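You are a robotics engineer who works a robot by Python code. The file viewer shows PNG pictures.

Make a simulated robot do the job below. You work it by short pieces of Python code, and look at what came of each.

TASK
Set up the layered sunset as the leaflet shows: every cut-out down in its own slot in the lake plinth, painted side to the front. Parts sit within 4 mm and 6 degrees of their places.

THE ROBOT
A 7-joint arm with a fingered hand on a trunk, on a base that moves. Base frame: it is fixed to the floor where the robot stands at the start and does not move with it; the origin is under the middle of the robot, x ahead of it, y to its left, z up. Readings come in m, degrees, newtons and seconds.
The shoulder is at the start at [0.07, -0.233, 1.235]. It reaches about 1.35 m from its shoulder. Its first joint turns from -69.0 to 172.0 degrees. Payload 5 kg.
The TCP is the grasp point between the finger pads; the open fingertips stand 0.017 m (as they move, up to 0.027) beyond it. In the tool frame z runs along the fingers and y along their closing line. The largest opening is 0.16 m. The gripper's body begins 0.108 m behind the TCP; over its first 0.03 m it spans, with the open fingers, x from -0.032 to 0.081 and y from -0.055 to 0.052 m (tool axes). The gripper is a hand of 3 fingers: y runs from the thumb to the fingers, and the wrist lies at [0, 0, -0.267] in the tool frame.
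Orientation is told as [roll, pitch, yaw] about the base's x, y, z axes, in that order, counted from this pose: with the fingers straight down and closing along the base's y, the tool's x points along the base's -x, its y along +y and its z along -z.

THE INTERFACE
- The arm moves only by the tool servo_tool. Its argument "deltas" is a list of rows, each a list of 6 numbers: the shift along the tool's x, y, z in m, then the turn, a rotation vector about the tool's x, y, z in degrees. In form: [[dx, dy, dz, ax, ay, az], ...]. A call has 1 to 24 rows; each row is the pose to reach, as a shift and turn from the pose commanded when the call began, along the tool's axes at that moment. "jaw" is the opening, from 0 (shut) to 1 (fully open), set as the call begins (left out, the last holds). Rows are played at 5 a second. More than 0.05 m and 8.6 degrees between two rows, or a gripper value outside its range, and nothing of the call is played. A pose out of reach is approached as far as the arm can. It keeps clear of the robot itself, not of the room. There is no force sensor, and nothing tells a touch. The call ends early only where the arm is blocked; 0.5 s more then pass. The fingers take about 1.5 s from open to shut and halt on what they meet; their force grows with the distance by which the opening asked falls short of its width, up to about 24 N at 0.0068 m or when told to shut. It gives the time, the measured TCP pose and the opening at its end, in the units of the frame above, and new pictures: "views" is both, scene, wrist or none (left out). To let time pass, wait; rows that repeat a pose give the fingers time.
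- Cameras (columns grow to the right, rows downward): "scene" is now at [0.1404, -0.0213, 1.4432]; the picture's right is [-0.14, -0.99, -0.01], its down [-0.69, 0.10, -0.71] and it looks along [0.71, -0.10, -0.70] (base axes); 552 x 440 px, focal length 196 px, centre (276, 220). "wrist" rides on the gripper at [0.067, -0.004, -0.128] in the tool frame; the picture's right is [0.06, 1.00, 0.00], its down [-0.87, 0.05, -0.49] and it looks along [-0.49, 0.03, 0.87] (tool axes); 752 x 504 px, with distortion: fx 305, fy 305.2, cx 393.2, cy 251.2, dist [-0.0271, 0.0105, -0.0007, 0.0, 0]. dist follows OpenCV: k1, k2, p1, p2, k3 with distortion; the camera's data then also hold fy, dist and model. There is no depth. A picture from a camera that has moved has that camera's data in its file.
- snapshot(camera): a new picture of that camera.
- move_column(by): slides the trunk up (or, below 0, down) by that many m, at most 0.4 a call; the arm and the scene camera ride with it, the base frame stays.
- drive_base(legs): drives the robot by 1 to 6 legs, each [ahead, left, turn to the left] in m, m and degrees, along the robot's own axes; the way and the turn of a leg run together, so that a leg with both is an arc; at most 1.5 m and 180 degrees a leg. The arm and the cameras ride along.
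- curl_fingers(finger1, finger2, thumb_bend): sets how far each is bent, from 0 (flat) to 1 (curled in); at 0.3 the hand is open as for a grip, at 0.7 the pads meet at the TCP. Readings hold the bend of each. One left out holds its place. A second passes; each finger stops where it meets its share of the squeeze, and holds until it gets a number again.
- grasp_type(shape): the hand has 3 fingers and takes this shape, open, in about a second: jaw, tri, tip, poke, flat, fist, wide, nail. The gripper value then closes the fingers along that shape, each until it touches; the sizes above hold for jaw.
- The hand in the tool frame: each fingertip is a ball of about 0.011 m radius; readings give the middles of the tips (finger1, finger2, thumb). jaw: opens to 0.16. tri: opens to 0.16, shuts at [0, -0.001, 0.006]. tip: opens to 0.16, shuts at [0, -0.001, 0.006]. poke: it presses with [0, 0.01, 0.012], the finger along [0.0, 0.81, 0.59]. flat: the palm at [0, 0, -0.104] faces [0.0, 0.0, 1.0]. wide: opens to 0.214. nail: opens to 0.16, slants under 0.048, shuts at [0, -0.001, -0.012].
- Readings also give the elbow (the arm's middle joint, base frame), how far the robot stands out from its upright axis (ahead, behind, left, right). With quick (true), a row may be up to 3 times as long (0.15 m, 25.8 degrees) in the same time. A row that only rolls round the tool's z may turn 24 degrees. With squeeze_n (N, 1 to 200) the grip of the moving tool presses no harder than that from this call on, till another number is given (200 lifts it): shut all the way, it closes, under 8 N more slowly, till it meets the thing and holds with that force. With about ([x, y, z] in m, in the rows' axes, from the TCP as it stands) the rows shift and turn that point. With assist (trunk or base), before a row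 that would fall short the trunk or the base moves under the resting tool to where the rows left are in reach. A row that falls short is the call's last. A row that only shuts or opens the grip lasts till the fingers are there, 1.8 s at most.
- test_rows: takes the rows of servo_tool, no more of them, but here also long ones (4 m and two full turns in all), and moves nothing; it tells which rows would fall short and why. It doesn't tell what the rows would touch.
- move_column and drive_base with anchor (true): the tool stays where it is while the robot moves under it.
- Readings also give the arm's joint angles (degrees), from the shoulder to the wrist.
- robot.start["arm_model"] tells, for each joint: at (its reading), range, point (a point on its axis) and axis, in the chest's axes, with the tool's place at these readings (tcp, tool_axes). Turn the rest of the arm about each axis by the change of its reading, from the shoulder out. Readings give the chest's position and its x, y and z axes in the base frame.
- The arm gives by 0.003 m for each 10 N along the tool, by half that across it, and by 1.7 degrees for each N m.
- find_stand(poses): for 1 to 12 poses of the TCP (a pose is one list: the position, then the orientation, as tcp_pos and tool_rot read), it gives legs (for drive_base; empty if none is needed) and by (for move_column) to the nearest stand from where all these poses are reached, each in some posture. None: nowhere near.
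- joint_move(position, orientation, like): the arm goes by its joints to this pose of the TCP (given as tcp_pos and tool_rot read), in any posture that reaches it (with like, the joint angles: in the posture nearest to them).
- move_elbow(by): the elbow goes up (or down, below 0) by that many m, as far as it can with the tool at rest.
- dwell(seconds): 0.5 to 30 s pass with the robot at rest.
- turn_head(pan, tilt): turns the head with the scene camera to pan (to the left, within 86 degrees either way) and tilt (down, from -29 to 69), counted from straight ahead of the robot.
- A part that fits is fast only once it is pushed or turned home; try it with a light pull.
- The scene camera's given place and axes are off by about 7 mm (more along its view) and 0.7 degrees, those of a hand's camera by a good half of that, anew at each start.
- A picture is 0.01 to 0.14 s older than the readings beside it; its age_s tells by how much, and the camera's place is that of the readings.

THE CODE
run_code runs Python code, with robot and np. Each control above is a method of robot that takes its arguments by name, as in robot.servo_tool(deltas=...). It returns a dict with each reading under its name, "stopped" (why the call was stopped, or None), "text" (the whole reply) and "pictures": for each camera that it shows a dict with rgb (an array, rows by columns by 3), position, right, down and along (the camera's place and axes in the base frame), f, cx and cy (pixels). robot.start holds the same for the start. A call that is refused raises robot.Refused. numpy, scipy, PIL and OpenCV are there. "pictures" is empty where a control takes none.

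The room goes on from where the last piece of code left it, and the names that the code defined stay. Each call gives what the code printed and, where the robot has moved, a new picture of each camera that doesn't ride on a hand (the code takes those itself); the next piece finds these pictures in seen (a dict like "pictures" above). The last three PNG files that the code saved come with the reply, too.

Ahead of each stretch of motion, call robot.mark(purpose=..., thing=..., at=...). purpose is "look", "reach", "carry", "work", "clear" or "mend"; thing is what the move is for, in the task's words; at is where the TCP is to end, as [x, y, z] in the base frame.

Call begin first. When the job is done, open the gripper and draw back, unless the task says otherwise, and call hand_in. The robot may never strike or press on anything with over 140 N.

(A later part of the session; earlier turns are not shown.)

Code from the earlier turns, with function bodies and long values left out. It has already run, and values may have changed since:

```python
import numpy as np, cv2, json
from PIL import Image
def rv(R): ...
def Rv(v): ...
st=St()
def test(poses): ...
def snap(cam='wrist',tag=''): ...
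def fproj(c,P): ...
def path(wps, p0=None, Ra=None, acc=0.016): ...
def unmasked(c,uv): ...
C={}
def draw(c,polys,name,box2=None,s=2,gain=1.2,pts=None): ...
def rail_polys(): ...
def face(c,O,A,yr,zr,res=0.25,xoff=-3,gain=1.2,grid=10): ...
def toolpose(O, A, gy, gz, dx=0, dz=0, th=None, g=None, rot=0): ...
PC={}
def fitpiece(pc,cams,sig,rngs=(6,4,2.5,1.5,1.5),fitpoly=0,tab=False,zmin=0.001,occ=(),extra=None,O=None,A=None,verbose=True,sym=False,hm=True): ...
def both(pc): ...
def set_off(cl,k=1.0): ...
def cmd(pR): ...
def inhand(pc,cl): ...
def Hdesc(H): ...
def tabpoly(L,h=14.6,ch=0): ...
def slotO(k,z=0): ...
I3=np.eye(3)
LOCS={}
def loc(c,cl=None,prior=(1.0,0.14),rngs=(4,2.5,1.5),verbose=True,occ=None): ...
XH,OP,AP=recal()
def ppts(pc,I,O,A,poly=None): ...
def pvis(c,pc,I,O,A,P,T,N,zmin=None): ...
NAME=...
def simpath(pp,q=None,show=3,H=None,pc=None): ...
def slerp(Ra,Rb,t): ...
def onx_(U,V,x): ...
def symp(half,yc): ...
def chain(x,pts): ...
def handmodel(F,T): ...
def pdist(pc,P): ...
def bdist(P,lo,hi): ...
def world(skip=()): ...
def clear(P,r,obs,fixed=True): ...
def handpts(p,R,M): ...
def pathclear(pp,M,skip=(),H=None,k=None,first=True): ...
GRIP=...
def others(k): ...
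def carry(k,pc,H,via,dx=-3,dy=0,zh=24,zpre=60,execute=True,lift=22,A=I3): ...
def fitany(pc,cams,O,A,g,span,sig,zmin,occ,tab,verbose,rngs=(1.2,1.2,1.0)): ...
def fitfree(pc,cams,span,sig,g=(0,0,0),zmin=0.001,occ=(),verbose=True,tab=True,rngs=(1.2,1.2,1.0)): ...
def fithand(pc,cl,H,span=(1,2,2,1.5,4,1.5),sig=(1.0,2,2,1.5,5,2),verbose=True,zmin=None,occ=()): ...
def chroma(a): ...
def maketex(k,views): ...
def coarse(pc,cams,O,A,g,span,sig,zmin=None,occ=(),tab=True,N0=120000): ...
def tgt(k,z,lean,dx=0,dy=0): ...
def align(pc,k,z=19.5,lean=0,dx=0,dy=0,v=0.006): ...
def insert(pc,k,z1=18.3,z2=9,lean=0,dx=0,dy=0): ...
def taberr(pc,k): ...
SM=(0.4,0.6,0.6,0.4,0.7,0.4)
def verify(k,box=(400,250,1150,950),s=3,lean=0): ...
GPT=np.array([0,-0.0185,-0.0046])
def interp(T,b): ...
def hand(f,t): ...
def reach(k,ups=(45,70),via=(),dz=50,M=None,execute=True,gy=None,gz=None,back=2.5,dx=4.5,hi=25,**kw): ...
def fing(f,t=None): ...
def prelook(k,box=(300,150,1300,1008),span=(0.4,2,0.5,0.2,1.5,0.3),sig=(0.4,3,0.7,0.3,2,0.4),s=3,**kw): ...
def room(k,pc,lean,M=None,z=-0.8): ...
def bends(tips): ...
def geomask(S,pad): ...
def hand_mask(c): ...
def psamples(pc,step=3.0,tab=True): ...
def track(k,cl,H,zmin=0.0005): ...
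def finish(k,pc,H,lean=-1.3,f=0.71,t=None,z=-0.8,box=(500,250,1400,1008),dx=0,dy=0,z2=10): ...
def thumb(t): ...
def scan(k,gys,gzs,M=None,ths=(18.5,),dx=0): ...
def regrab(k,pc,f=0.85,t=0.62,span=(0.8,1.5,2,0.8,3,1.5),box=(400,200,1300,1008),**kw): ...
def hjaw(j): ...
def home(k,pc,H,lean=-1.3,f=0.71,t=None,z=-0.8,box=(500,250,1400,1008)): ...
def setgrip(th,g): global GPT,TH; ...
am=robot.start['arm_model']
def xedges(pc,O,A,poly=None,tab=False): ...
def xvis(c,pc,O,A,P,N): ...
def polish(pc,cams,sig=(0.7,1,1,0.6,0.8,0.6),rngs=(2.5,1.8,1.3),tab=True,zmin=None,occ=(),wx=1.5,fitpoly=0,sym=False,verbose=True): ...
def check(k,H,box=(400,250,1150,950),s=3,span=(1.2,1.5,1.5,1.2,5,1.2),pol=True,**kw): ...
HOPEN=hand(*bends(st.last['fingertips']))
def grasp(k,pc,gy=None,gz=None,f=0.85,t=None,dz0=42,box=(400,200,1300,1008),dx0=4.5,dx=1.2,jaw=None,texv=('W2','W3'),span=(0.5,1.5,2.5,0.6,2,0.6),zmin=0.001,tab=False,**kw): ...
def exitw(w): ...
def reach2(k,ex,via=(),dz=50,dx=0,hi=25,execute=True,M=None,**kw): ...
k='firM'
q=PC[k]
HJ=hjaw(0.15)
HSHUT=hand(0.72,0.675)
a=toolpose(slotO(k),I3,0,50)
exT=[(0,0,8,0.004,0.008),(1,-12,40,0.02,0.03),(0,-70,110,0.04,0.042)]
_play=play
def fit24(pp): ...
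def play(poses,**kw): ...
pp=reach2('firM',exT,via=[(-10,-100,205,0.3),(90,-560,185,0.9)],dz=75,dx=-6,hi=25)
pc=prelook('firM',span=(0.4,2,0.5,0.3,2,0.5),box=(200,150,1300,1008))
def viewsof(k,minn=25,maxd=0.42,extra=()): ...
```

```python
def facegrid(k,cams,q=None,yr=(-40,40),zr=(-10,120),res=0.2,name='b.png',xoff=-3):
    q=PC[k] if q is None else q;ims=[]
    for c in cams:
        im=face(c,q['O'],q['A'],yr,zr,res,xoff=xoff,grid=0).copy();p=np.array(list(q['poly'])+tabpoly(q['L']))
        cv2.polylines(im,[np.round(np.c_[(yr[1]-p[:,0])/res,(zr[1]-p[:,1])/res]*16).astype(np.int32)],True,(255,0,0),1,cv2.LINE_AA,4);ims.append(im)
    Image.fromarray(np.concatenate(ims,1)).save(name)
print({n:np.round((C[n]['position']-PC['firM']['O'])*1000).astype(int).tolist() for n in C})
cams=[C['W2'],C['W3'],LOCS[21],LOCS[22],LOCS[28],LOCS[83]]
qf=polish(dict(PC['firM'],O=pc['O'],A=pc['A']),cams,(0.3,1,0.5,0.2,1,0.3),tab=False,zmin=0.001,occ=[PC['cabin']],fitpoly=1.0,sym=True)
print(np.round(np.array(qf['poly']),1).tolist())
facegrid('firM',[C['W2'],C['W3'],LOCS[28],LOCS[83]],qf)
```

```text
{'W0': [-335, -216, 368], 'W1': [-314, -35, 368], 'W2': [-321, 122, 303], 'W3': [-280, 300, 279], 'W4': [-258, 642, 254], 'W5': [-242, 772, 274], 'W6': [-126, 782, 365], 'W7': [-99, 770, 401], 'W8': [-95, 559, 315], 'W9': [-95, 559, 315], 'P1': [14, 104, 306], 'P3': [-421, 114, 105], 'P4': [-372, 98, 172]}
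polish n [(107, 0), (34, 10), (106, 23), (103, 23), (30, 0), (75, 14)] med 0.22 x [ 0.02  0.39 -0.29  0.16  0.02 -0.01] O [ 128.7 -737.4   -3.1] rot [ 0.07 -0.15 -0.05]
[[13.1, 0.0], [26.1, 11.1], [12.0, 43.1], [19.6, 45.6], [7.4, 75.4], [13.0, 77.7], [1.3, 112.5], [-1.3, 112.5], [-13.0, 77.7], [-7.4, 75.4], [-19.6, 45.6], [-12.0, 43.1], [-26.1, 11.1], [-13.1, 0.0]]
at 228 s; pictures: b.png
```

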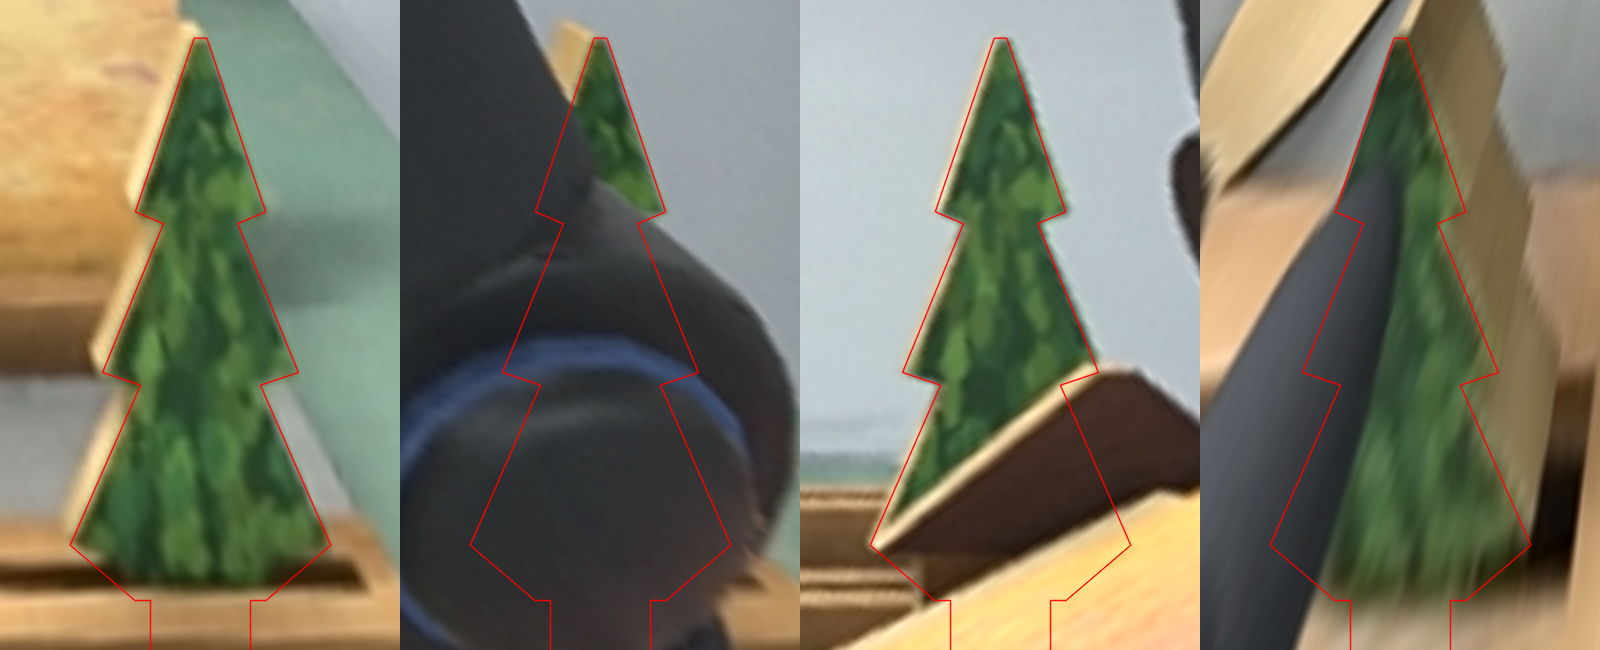

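```python
PC['firM'].update(O=qf['O'],A=qf['A'],poly=qf['poly']);pc=dict(PC['firM']);GRIP['firM']=(0,50);st.pre=(st.cl,pc)
pc,H=grasp('firM',pc,f=0.78,t=0.685,dz0=58,dx0=0,dx=0,jaw=0.15,texv=('W2',),span=(0.8,1.5,2,0.8,3,1.5),box=(400,100,1300,1008))
```

```text
offset mm [ 1.  -3.2  0.4] deg [-0.07 -0.27 -0.02]
t 230.0 p [ 0.818  -0.5179  0.9258] err mm [ 0.5  1.8 -2.6] deg [0.05 0.11 0.16] w 0.0238
bend [0.76, 0.75, 0.68] tips [[0.0153, -0.0004, -0.004], [-0.0147, 0.0002, -0.0032], [0.0002, -0.02, 0.0071]] w 0.0121 
loc n 0 277 med 0.067 x [-0.03 -0.14 -0.12  0.04  0.02  0.09]
fit n [69] med 0.07 inl 0.96 x [-0.53 -1.02  0.25 -0.49  0.31 -0.03] sd [0.27 0.62 0.63 0.47 0.24 0.3 ]
coarse [ 0.7  0.2  0.7  0.7  3.  -0.5] score 4.56 next 0.00 O [ 129.  -738.3   -1.7] rot [ 0.58  2.93 -0.41]
polish n [(70, 12)] med 0.14 x [ 0.46  1.07 -0.7   0.16 -0.01  0.19] O [ 129.4 -737.3   -2.4] rot [ 0.75  2.92 -0.22]
grip point in piece [-5.5 -1.8 46.5] piece rot in hand [ 0.75  3.1  -0.24]
at 231 s; pictures: scene, a.png
```

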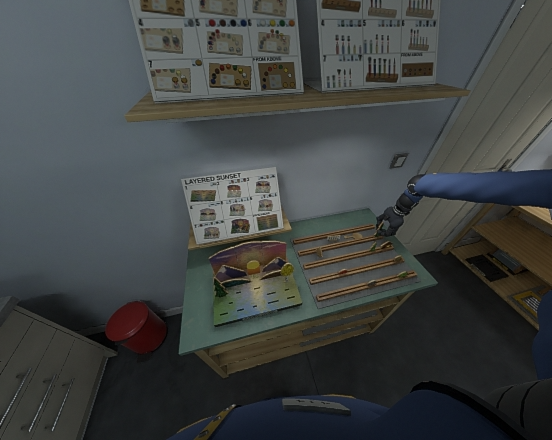

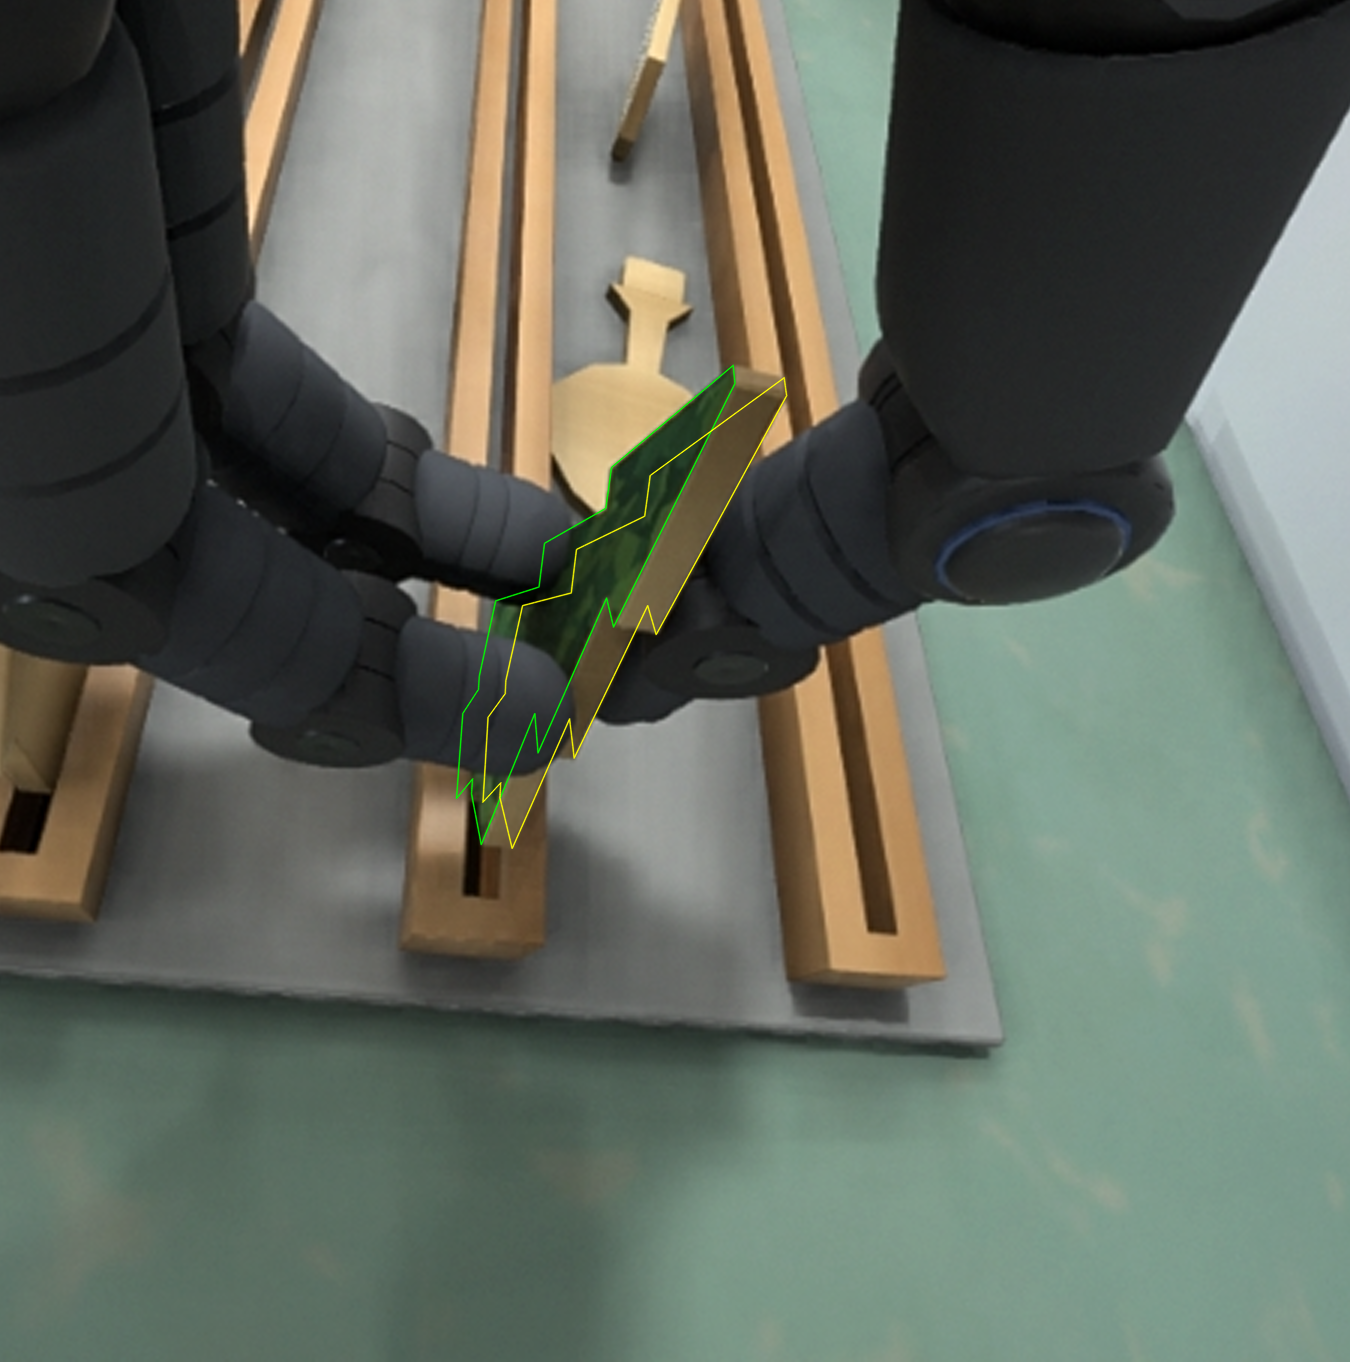

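```python
HSHUT=hand(0.755,0.66)
viaM=[(126,-700,66,0.1),(115,-590,74,0.3),(-76,-300,72,0.8),(-76,-40,68,1)]
pp=carry('firM',pc,H,via=viaM,lift=24,dx=3,dy=0,zpre=50,A=Rv([0,-6,0]),execute=False)
```

```text
hand  
piece 0:-3rail2 1:-3rail2 2:-0rail2 3:8rail2 4:21rail2 26:16plinth 27:5plinth
28
every row is in reach
fingertips at the last pose, as now bent (base frame): [[0.577, 0.263, 0.952], [0.574, 0.293, 0.951], [0.597, 0.28, 0.95]]
at 231 s; pictures: scene
```

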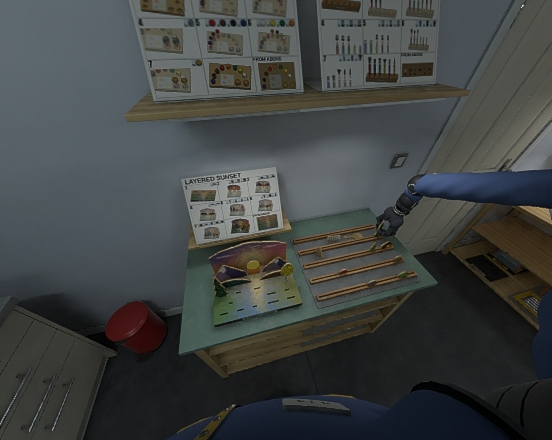

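```python
pp=carry('firM',pc,H,via=viaM,lift=24,dx=6,dy=0,zpre=50,A=Rv([0,-8,0]))
pc,H=check('firM',H,span=(1.5,1.5,2.5,1.5,9,2),sig=(1.5,2,3,2,10,3),box=(400,200,1150,900))
print(st.last['bend'],st.last['fingertips'])
```

```text
hand  
piece 0:-3rail2 1:-3rail2 2:-0rail2 3:8rail2 4:21rail2 26:16plinth 27:5plinth
28
t 236.7 p [0.5742 0.2787 0.9472] err mm [-4.5  1.9 -2.2] deg [ 0.01 -0.01 -0.02] w 0.0123
loc n 40 0 med 0.082 x [-0.18 -0.08  0.97  0.05 -0.07  0.1 ]
fit n [70] med 0.1 inl 0.97 x [-0.66 -1.48  0.7  -0.36  0.2   0.34] sd [0.25 0.45 0.54 0.37 0.21 0.42]
coarse [ 1.7  0.8  0.5  2.8 -0.1 -1.3] score 4.11 next 3.90 O [-15.8  81.5  22.3] rot [ 2.27 -8.14 -1.39]
grip point in piece [-7.2 -1.7 45.9] piece rot in hand [ 2.97  2.87 -1.77]
polish n [(72, 12)] med 0.15 x [ 0.31  0.58 -0.65  0.04 -0.    0.16] O [-15.4  82.1  21.7] rot [ 2.31 -8.14 -1.22]
grip point in piece [-7.5 -2.2 46.5] piece rot in hand [ 3.01  2.87 -1.61]
tab corner errors [7.1 4.7 6.3] [6.7 4.8 5.5]
[0.76, 0.76, 0.67] [[0.0153, -0.0012, -0.0052], [-0.0156, -0.0017, -0.0042], [-0.0003, -0.0214, 0.0059]]
at 237 s; pictures: scene, a.png, b.png
```

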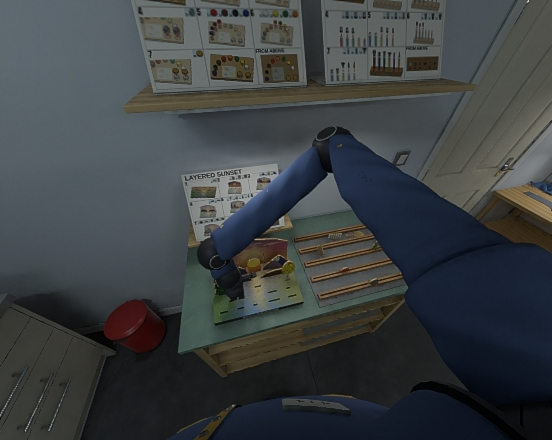

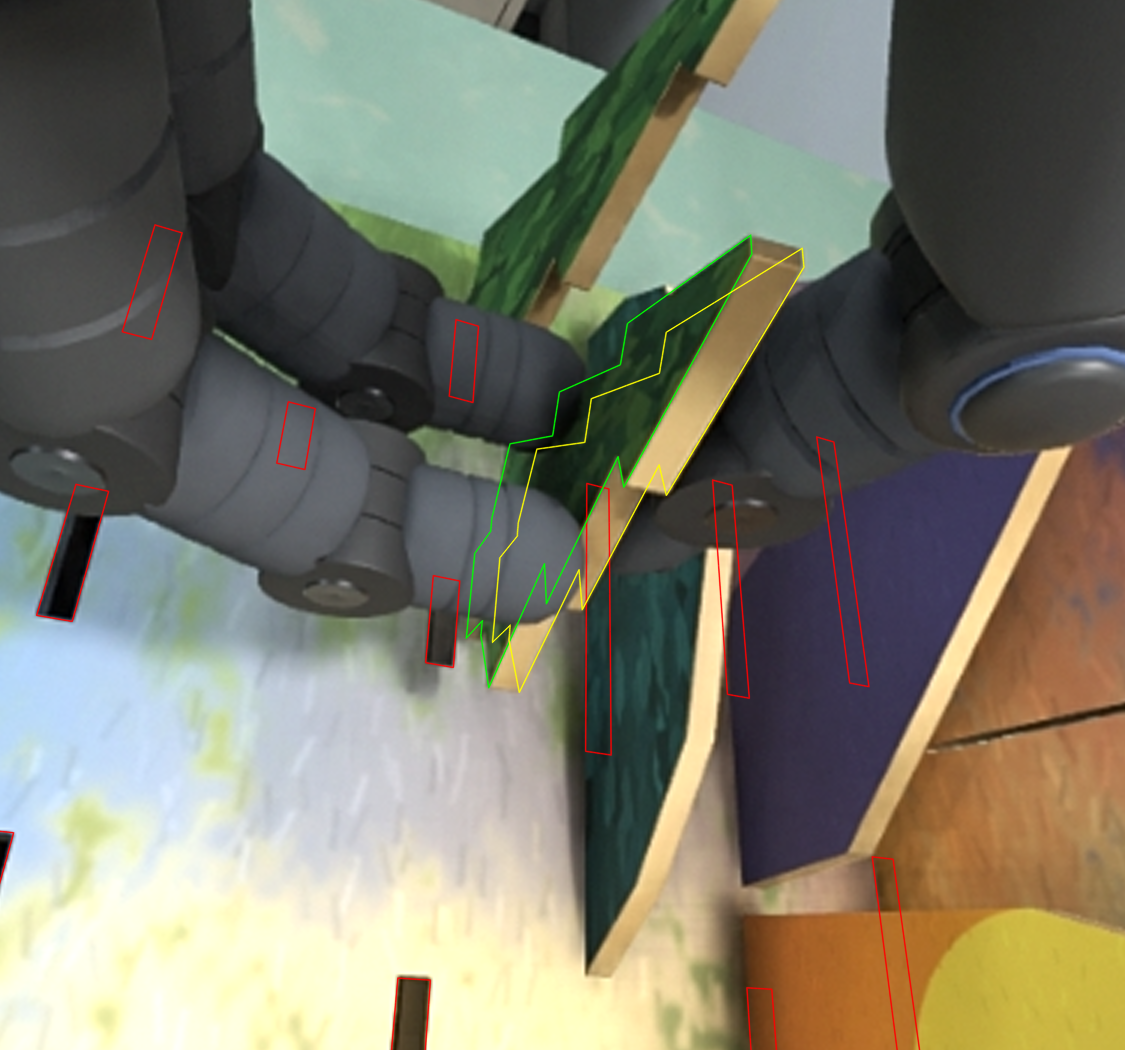

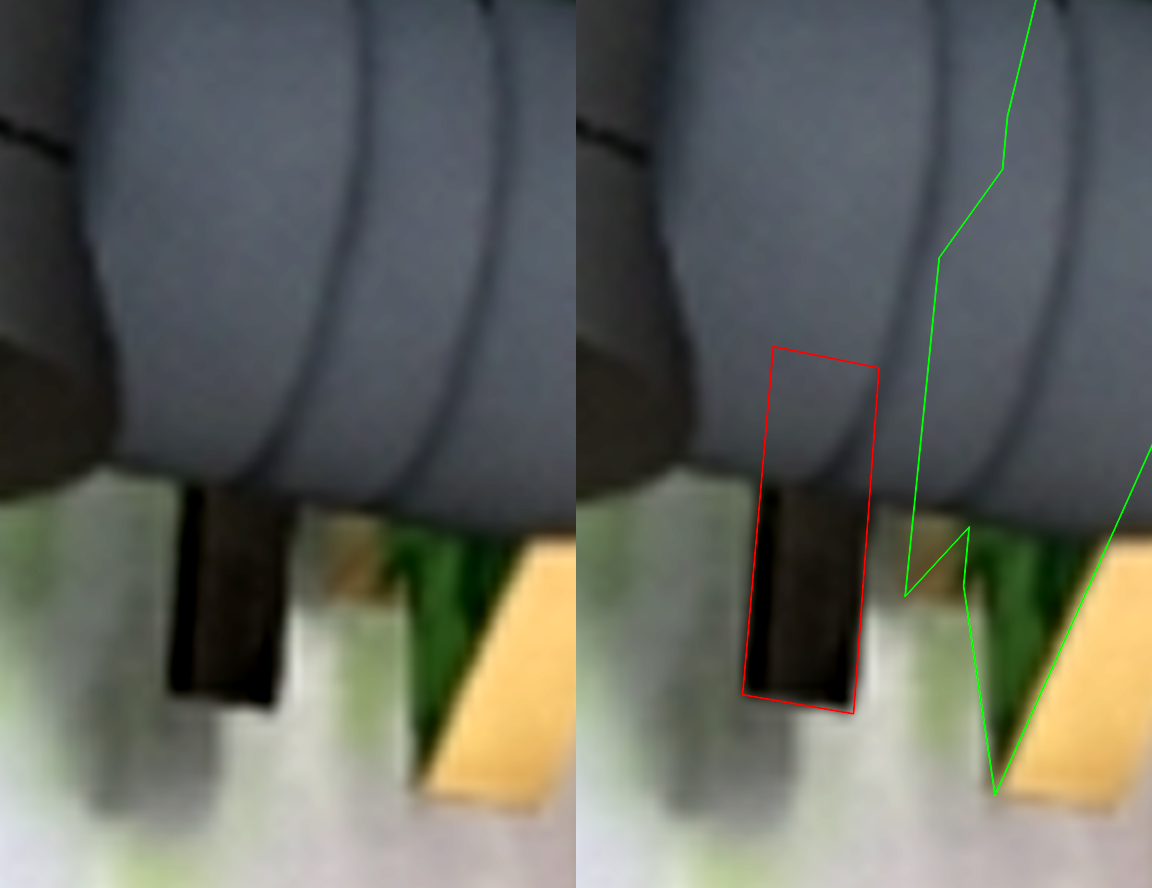

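```python
room('firM',pc,0,M=hand(0.76,0.65));room('firM',pc,0,M=hand(0.70,0.62))
align(pc,'firM',z=20,lean=-0.5,dx=-0.1,v=0.01)
pc,H=check('firM',H,span=SM,box=(400,200,1150,900))
```

```text
hand room at seat (np.float64(14.226356309607919), 'hillL')
hand room at seat (np.float64(9.199973419626573), 'hillL')
t 238.1 p [0.5802 0.2768 0.9492] err mm [-0.7  2.1 -0.2] deg [0.09 0.12 0.21] w 0.0123
loc n 37 0 med 0.106 x [-0.17 -0.67  1.06 -0.   -0.02 -0.01]
fit n [68] med 0.09 inl 0.97 x [-0.58 -0.97  0.72 -0.53  0.39  0.22] sd [0.23 0.46 0.53 0.38 0.2  0.39]
coarse [-0.   0.2 -0.4  0.6 -0.5 -0.4] score 4.42 next 0.00 O [-17.7  77.6  22.1] rot [ 0.33 -0.6  -0.17]
grip point in piece [-7.3 -1.9 46. ] piece rot in hand [ 3.22  2.79 -1.82]
polish n [(69, 12)] med 0.11 x [ 0.01 -0.03 -0.38 -0.18  0.1   0.15] O [-17.7  77.5  21.8] rot [ 0.15 -0.5  -0.02]
grip point in piece [-7.4 -2.  46.4] piece rot in hand [ 3.04  2.89 -1.66]
tab corner errors [ 2.5 -0.4  5.8] [ 2.5 -0.4  5.7]
at 238 s; pictures: scene, a.png, b.png
```

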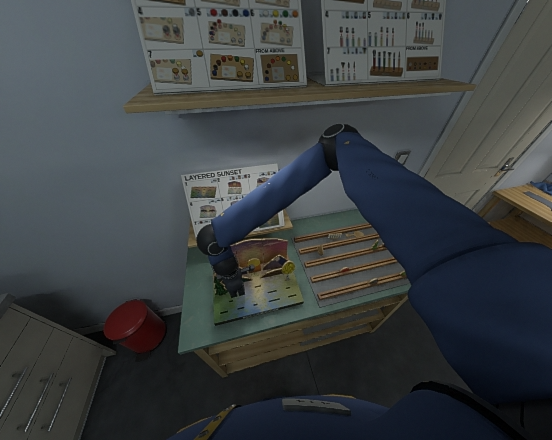

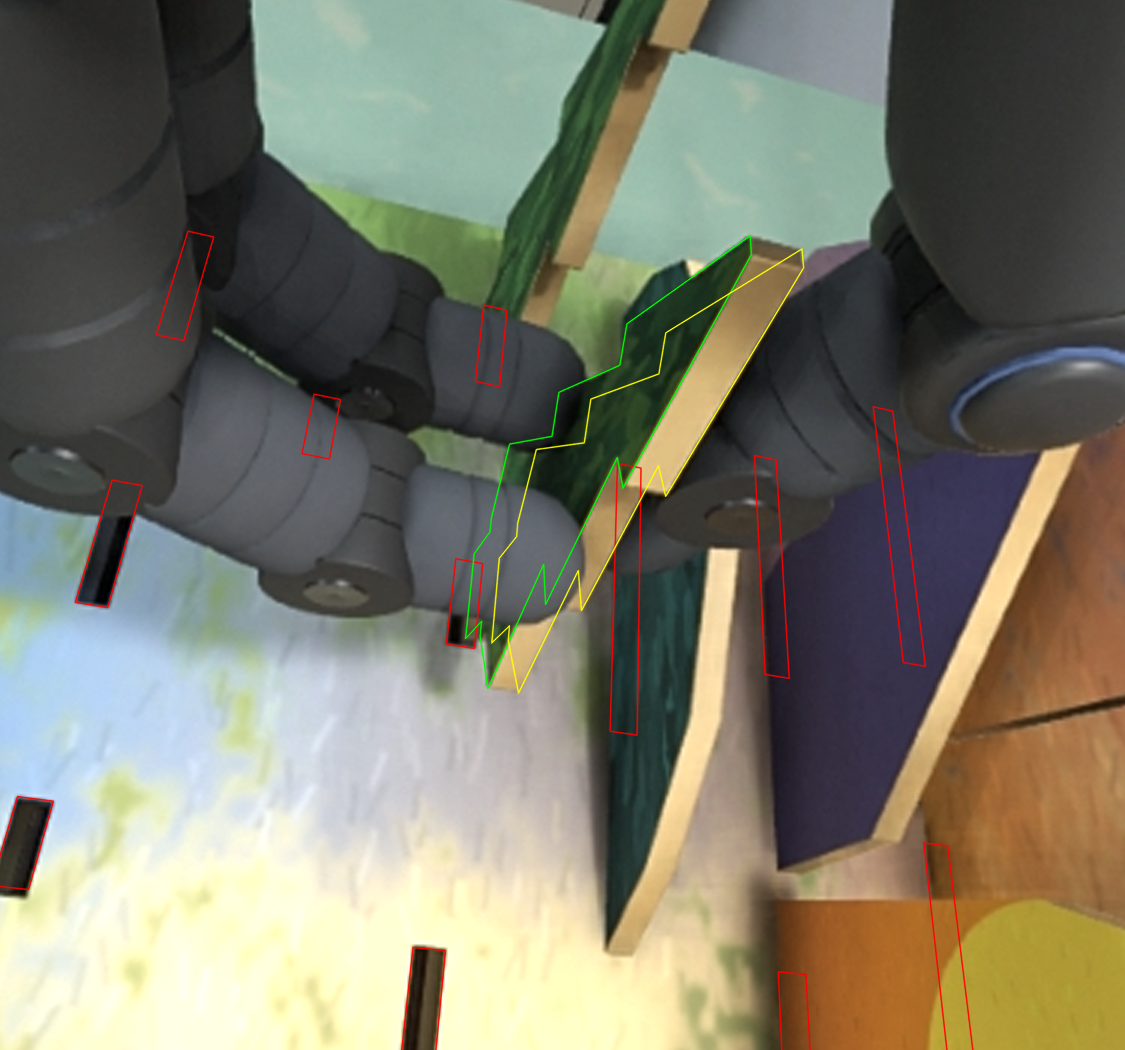

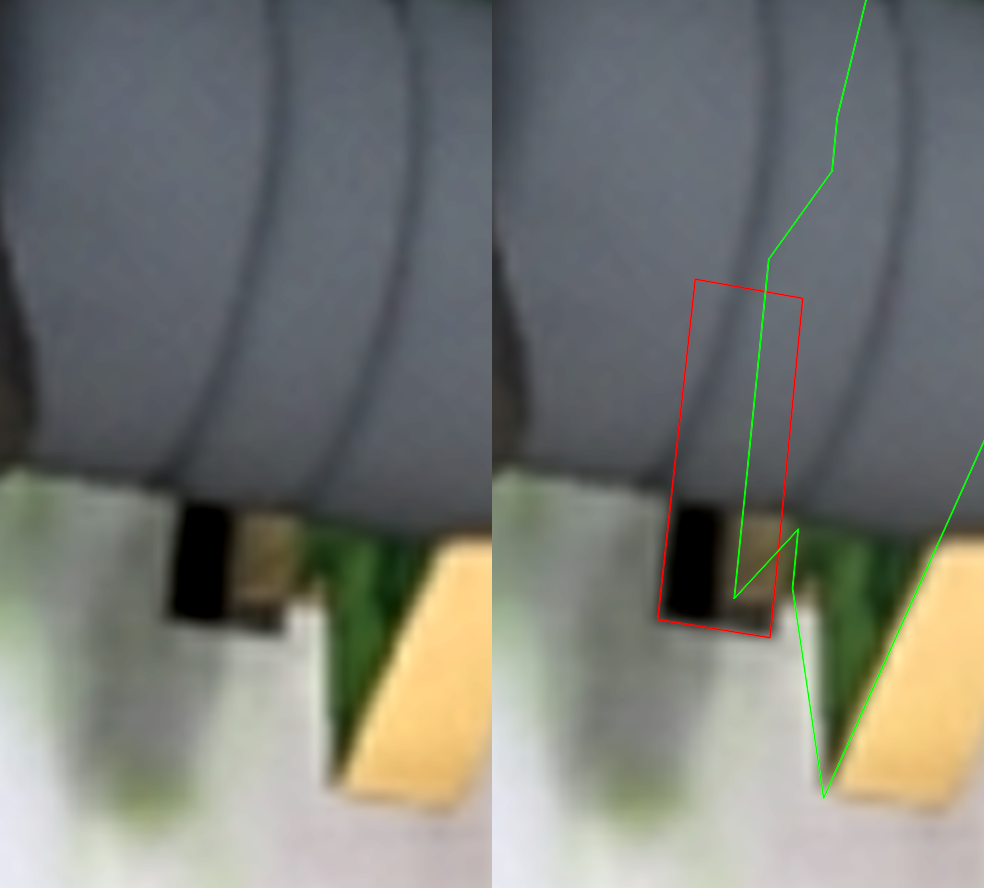

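```python
pc,H=finish('firM',pc,H,lean=-0.3,f=0.2,t='jaw',dx=0.1,box=(400,200,1150,900))
```

```text
t 239.5 p [0.5786 0.2756 0.9369] err mm [-0.1  0.6 -0.8] deg [ 0.27 -0.09  0.19] w 0.0122
loc n 33 0 med 0.092 x [-0.63 -0.31  0.16  0.02 -0.06  0.01]
fit n [62] med 0.09 inl 0.97 x [-0.65 -0.49  0.17 -0.37  0.59  0.1 ] sd [0.23 0.38 0.44 0.31 0.19 0.3 ]
coarse [ 0.1 -0.1 -0.2  0.8  0.6 -0.2] score 4.14 next 0.00 O [-19.6  78.    8.9] rot [ 0.82  0.55 -0.05]
grip point in piece [-7.3 -1.9 46.5] piece rot in hand [ 3.72  3.97 -1.71] rel slot [ 0.4 -0.   8.9] [ 0.82  0.55 -0.05]
t 240.6 p [0.5779 0.2764 0.9285] err mm [0.2 0.8 0.6] deg [-0.11  0.09 -0.02] w 0.0123
t 242.0 p [0.5773 0.2771 0.927 ] err mm [-0.4  1.5 -0.9] deg [-0.13  0.19 -0.03] w 0.032
[0.63, 0.63, 0.62] [[0.0149, 0.0257, 0.0054], [-0.0151, 0.0248, 0.0059], [0.0003, -0.0291, 0.0051]]
loc n 29 0 med 0.079 x [ 0.16 -0.24 -0.89  0.09 -0.05  0.14]
fit n [104] med 0.11 inl 0.9 x [-0.17 -0.2   0.03 -0.1   0.23  0.11] sd [0.16 0.24 0.46 0.17 0.13 0.28]
coarse [ 0.2 -0.   0.8  0.2 -0.5  0. ] score 4.39 next 0.00 O [-19.9  77.7   1.1] rot [ 0.14 -0.43  0.17]
rel slot [ 0.1 -0.3  1.1]
room (np.float64(8.788523928164153), 'hillL')
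at 242 s; pictures: scene, a.png
```

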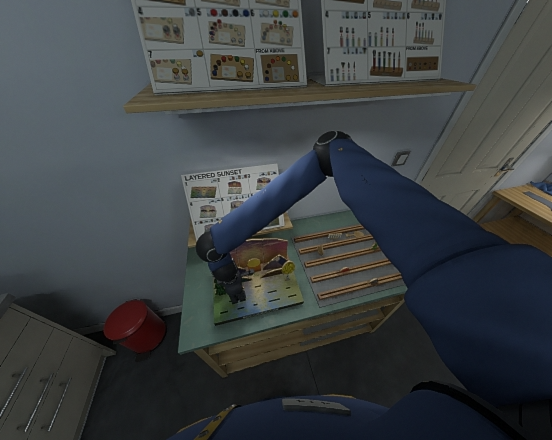

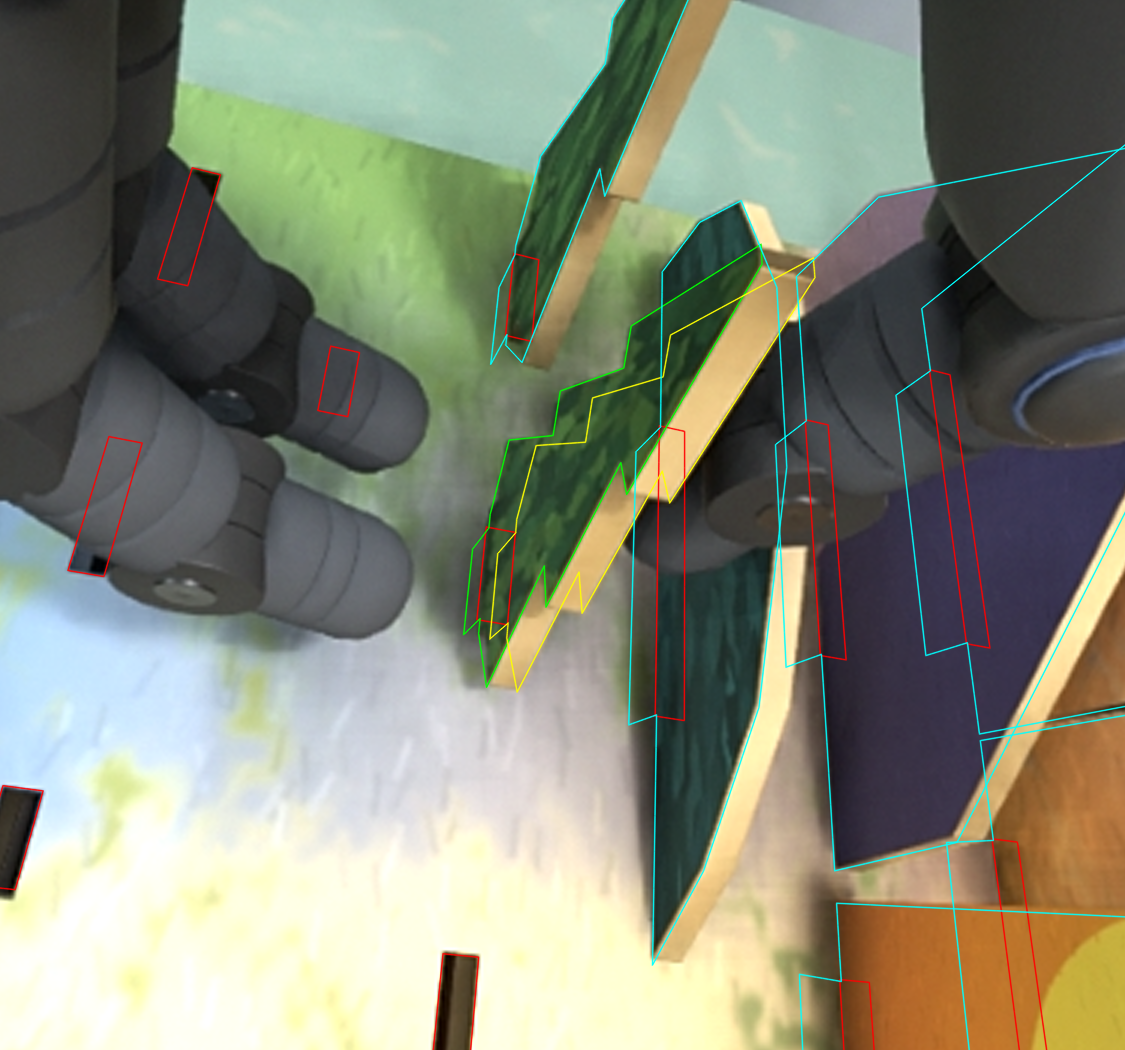

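```python
HOPEN=hjaw(0.21)
PC['boat'].update(A=Rv([0,0,97]),O=np.array([95,-362,-3.])/1000)
vs=viewsof('boat',minn=20);print(vs)
```

```text
[(6, 70, [-45, 254, 279]), (35, 69, [-257, 160, 232]), (36, 71, [-258, 156, 185]), (41, 71, [-296, 60, 246]), (42, 49, [-296, 63, 201]), (55, 59, [-134, 129, 192]), (56, 63, [-133, 129, 148]), (61, 67, [-265, 227, 184]), (62, 31, [-263, 230, 145]), (68, 37, [-169, 50, 215]), (69, 39, [-170, 50, 215]), (70, 88, [-170, 48, 217]), (71, 88, [-170, 48, 217]), (72, 40, [-170, 48, 217])]
at 242 s; pictures: none, as the robot has not moved
```

```python
facegrid('boat',[LOCS[i] for i in (71,35,41,55,56)],yr=(-38,38),zr=(-22,72),res=0.2)
```

```text
at 242 s; pictures: b.png
```

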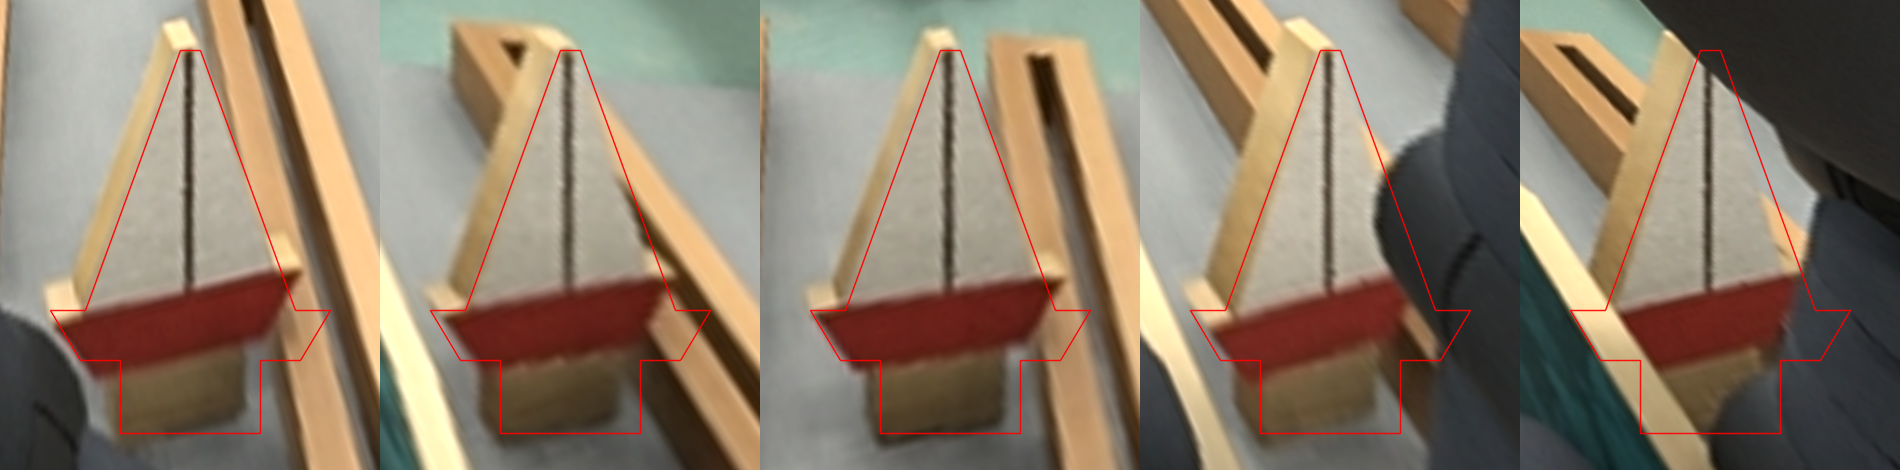

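```python
PC['boat'].update(A=Rv([0,0,107]),O=np.array([94.7,-361.8,-2.5])/1000,poly=[(19,0),(26,13),(20.5,13),(1.8,61.5),(-1.8,61.5),(-20.5,13),(-26,13),(-19,0)])
cb=[LOCS[i] for i in (71,70,35,36,41,55,56,61,6)]
qb=fitpiece(PC['boat'],cb,(3,3,0.7,0.2,0.5,4),rngs=(4,3,2,1.5,1.5),tab=True,zmin=-0.012,occ=[dict(PC['hillL'])])
qb=polish(qb,cb,(1,1,1,0.2,0.4,1),tab=True,zmin=-0.013,fitpoly=1.5,sym=True,occ=[dict(PC['hillL'])])
print(np.round(np.array(qb['poly']),1).tolist())
facegrid('boat',[LOCS[i] for i in (71,35,41,55,56)],qb,yr=(-38,38),zr=(-22,72),res=0.2)
```

```text
fit n [101, 100, 98, 95, 95, 86, 68, 44, 40] med 0.17 inl 0.84 x [-0.25  2.26  0.4   0.26  0.09 -0.04] sd [0.08 0.08 0.1  0.12 0.11 0.17]
polish n [(107, 12), (106, 12), (94, 12), (96, 8), (94, 6), (96, 9), (70, 4), (40, 2), (71, 6)] med 0.14 x [ 0.3  -0.16 -0.43  0.69 -0.29  0.67] O [  92.7 -362.4   -2.5] rot [  0.84   0.76 107.62]
[[18.3, 0.0], [27.0, 12.7], [21.0, 13.3], [2.7, 61.9], [-2.7, 61.9], [-21.0, 13.3], [-27.0, 12.7], [-18.3, 0.0]]
at 242 s; pictures: b.png
```

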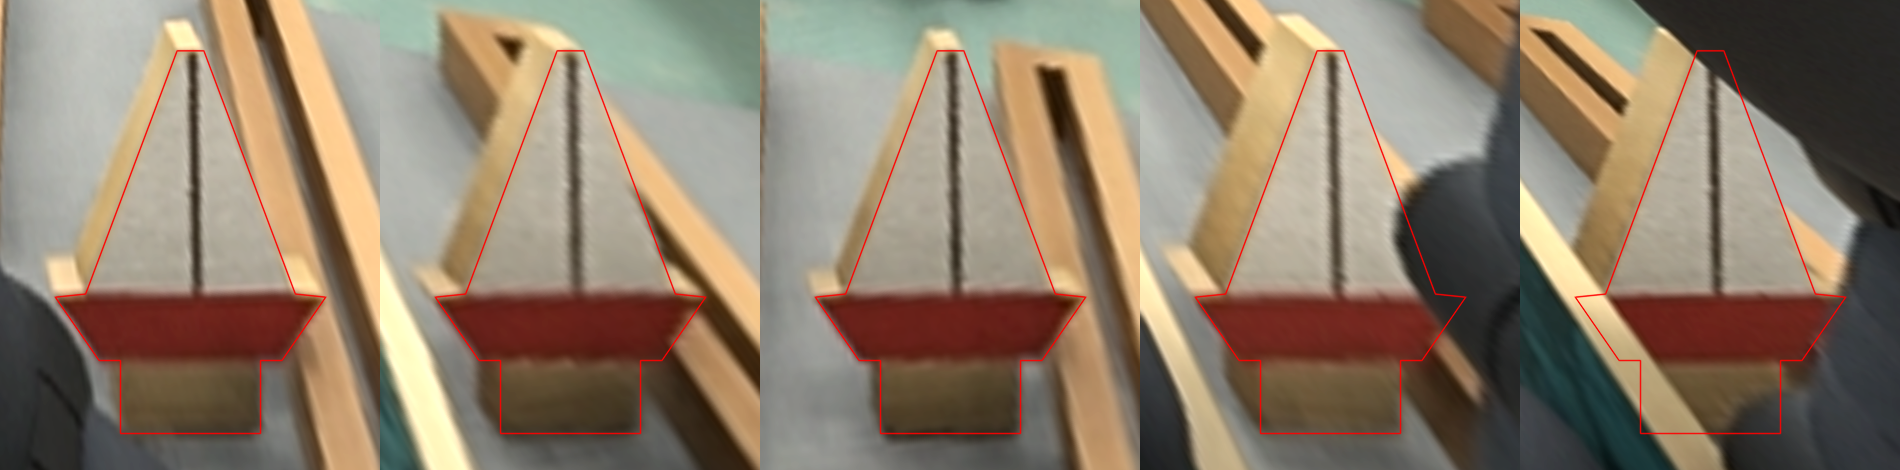

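```python
qb['A']=Rv([0,0,107.6])
qb=polish(qb,cb,(1,1,1,0.03,0.05,1),tab=True,zmin=-0.013,fitpoly=1.5,sym=False,occ=[dict(PC['hillL'])])
qb=polish(qb,cb,(1,1,1,0.03,0.05,1),tab=True,zmin=-0.013,fitpoly=1.0,sym=False,occ=[dict(PC['hillL'])])
print(np.round(np.array(qb['poly']),1).tolist())
facegrid('boat',[LOCS[i] for i in (71,35,41,55,56)],qb,yr=(-38,38),zr=(-22,72),res=0.2)
PC['boat'].update(O=qb['O'],A=qb['A'],poly=qb['poly'])
setgrip(0,(0,5.5));GRIP['boat']=(0,21)
print(am['range'])
exM=[(0,0,8,0.004,0.008),(0,-10,40,0.02,0.03),(-3,-45,90,0.04,0.042)]
pp=reach2('boat',exM,via=[(10,-120,205,0.35),(80,-300,185,0.85)],dz=62,dx=0,hi=30,execute=False)
print(test(pp[::-2][::-1]));simpath(pp,show=3)
```

```text
polish n [(109, 12), (109, 12), (105, 12), (97, 9), (97, 6), (94, 9), (70, 4), (42, 2), (38, 6)] med 0.14 x [-0.15  0.23  0.16  0.    0.02 -0.49] O [  92.5 -362.6   -2.4] rot [ -0.02   0.01 107.11]
polish n [(109, 12), (109, 12), (106, 12), (97, 9), (97, 6), (98, 9), (70, 5), (41, 2), (37, 6)] med 0.14 x [-0.01  0.04  0.01  0.    0.02 -0.05] O [  92.5 -362.6   -2.4] rot [ -0.03   0.03 107.07]
[[17.9, 0.0], [26.6, 12.9], [20.7, 13.0], [1.2, 61.5], [-4.0, 61.8], [-21.2, 12.9], [-26.6, 13.1], [-18.5, 0.0]]
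[[-66.0, 170.0], [-23.0, 147.0], [-147.0, 147.0], [2.0, 144.0], [-84.0, 84.0], [-115.0, 115.0], [-172.0, 172.0]]
hand  0:5firM 1:5firM 2:5firM 19:23boat
20 every row is in reach
fingertips at the 
every row is in reach
fingertips at the last pose, as now bent (base frame): [[0.769, -0.163, 0.957], [0.741, -0.175, 0.957], [0.734, -0.119, 0.958]]
0 [  89    5 -120  114  -69  -27   11] 0.0 tcp [-31.  75.  59.] low 47 elb [  -7. -263.  606.] wr [-83. 105. 407.] 
3 [  97   11 -117  123  -70  -22    9] 0.0 tcp [-31.  22. 141.] low 129 elb [ -20. -326.  681.] wr [-89.  49. 491.] 
6 [ 102   25 -119  126  -65  -17  -25] 0.0 tcp [ -6. -69. 186.] low 174 elb [ -73. -450.  727.] wr [-57. -68. 541.] 
9 [ 106   35 -121  123  -61  -10  -60] 0.0 tcp [  22. -152.  206.] low 193 elb [-132. -536.  743.] wr [ -22. -166.  563.] 
12 [ 107   41 -124  117  -60   -3  -93] 0.0 tcp [  51. -228.  199.] low 185 elb [-168. -578.  743.] wr [  19. -243.  558.] 
15 [ 107   43 -128  109  -59    3 -125] 0.0 tcp [  79. -304.  177.] low 162 elb [-184. -594.  739.] wr [  62. -310.  538.] 
18 [ 102   42 -132  101  -55    3 -147] 0.0 tcp [  92. -363.   99.] low 83 elb [-174. -593.  700.] wr [  88. -359.  460.] 
19 [ 101   42 -132  100  -55    2 -147] 0.0 tcp [  92. -363.   86.] low 70 elb [-171. -592.  691.] wr [  89. -360.  447.]
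at 242 s; pictures: scene, b.png
```

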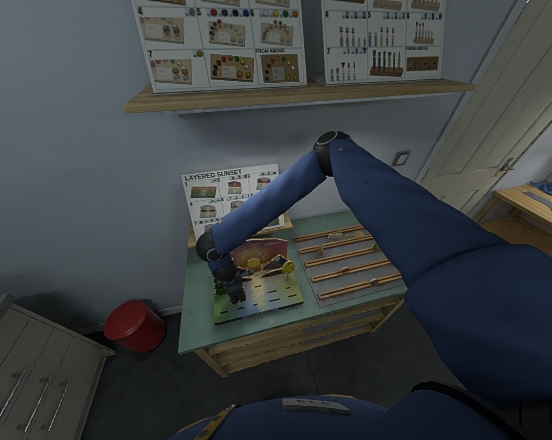

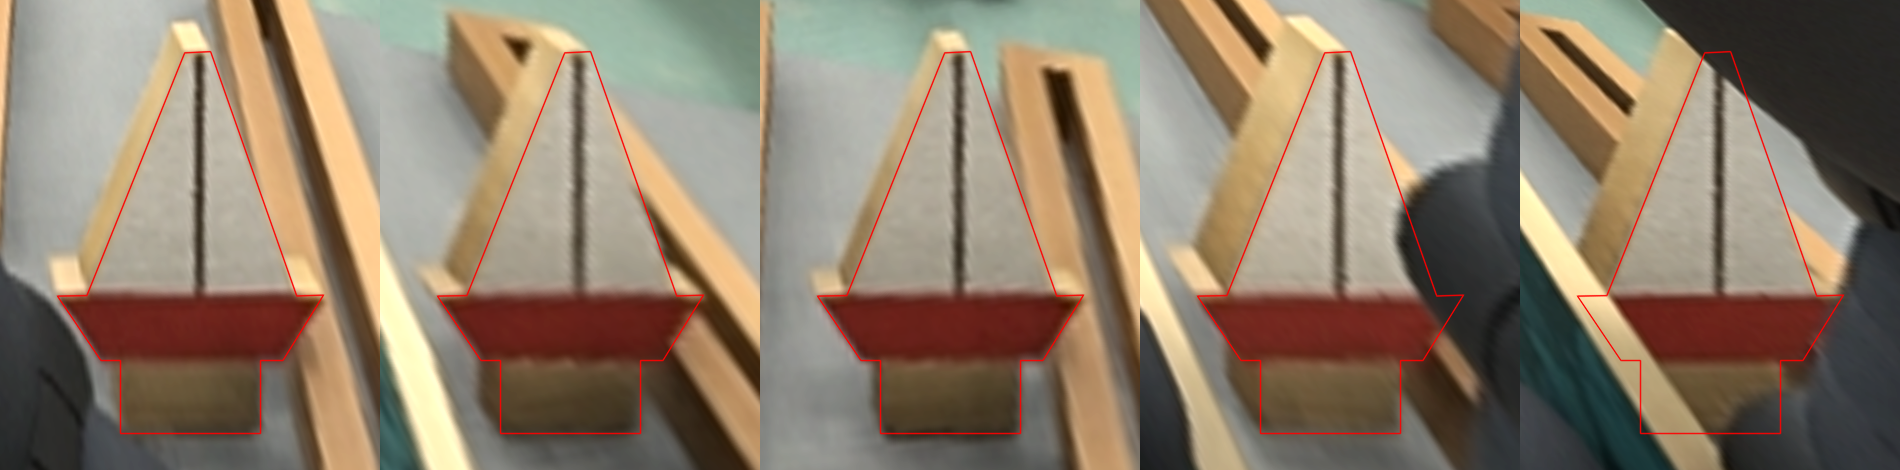

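```python
GRIP['boat']=(-0.5,22)
pp=reach2('boat',exM,via=[(10,-120,205,0.35),(80,-300,185,0.85)],dz=60,dx=0,hi=30)
c=snap();cl=loc(c,occ=others('boat')+[PC['boat']]);st.cl=cl
pc=polish(dict(PC['boat'],k='boat'),[cl],(0.7,0.7,0.3,0.1,0.2,0.7),tab=False);st.pre=(cl,pc)
draw(cl,rail_polys()+both(pc),'a.png',(400,200,1300,1008),s=3)
```

```text
hand  0:5firM 1:5firM 2:5firM 19:23boat
20 
t 246.5 p [ 0.7464 -0.1436  0.9615] err mm [ 0.3  3.2 -2.4] deg [ 0.11  0.14 -0.07] w 0.0312
loc n 38 412 med 0.135 x [ 0.26 -0.31  1.   -0.15  0.08  0.25]
polish n [(46, 10)] med 0.21 x [-0.07 -0.15  0.15  0.01  0.02 -0.25] O [  92.6 -362.6   -2.2] rot [ -0.04   0.05 106.82]
at 246 s; pictures: scene, a.png
```

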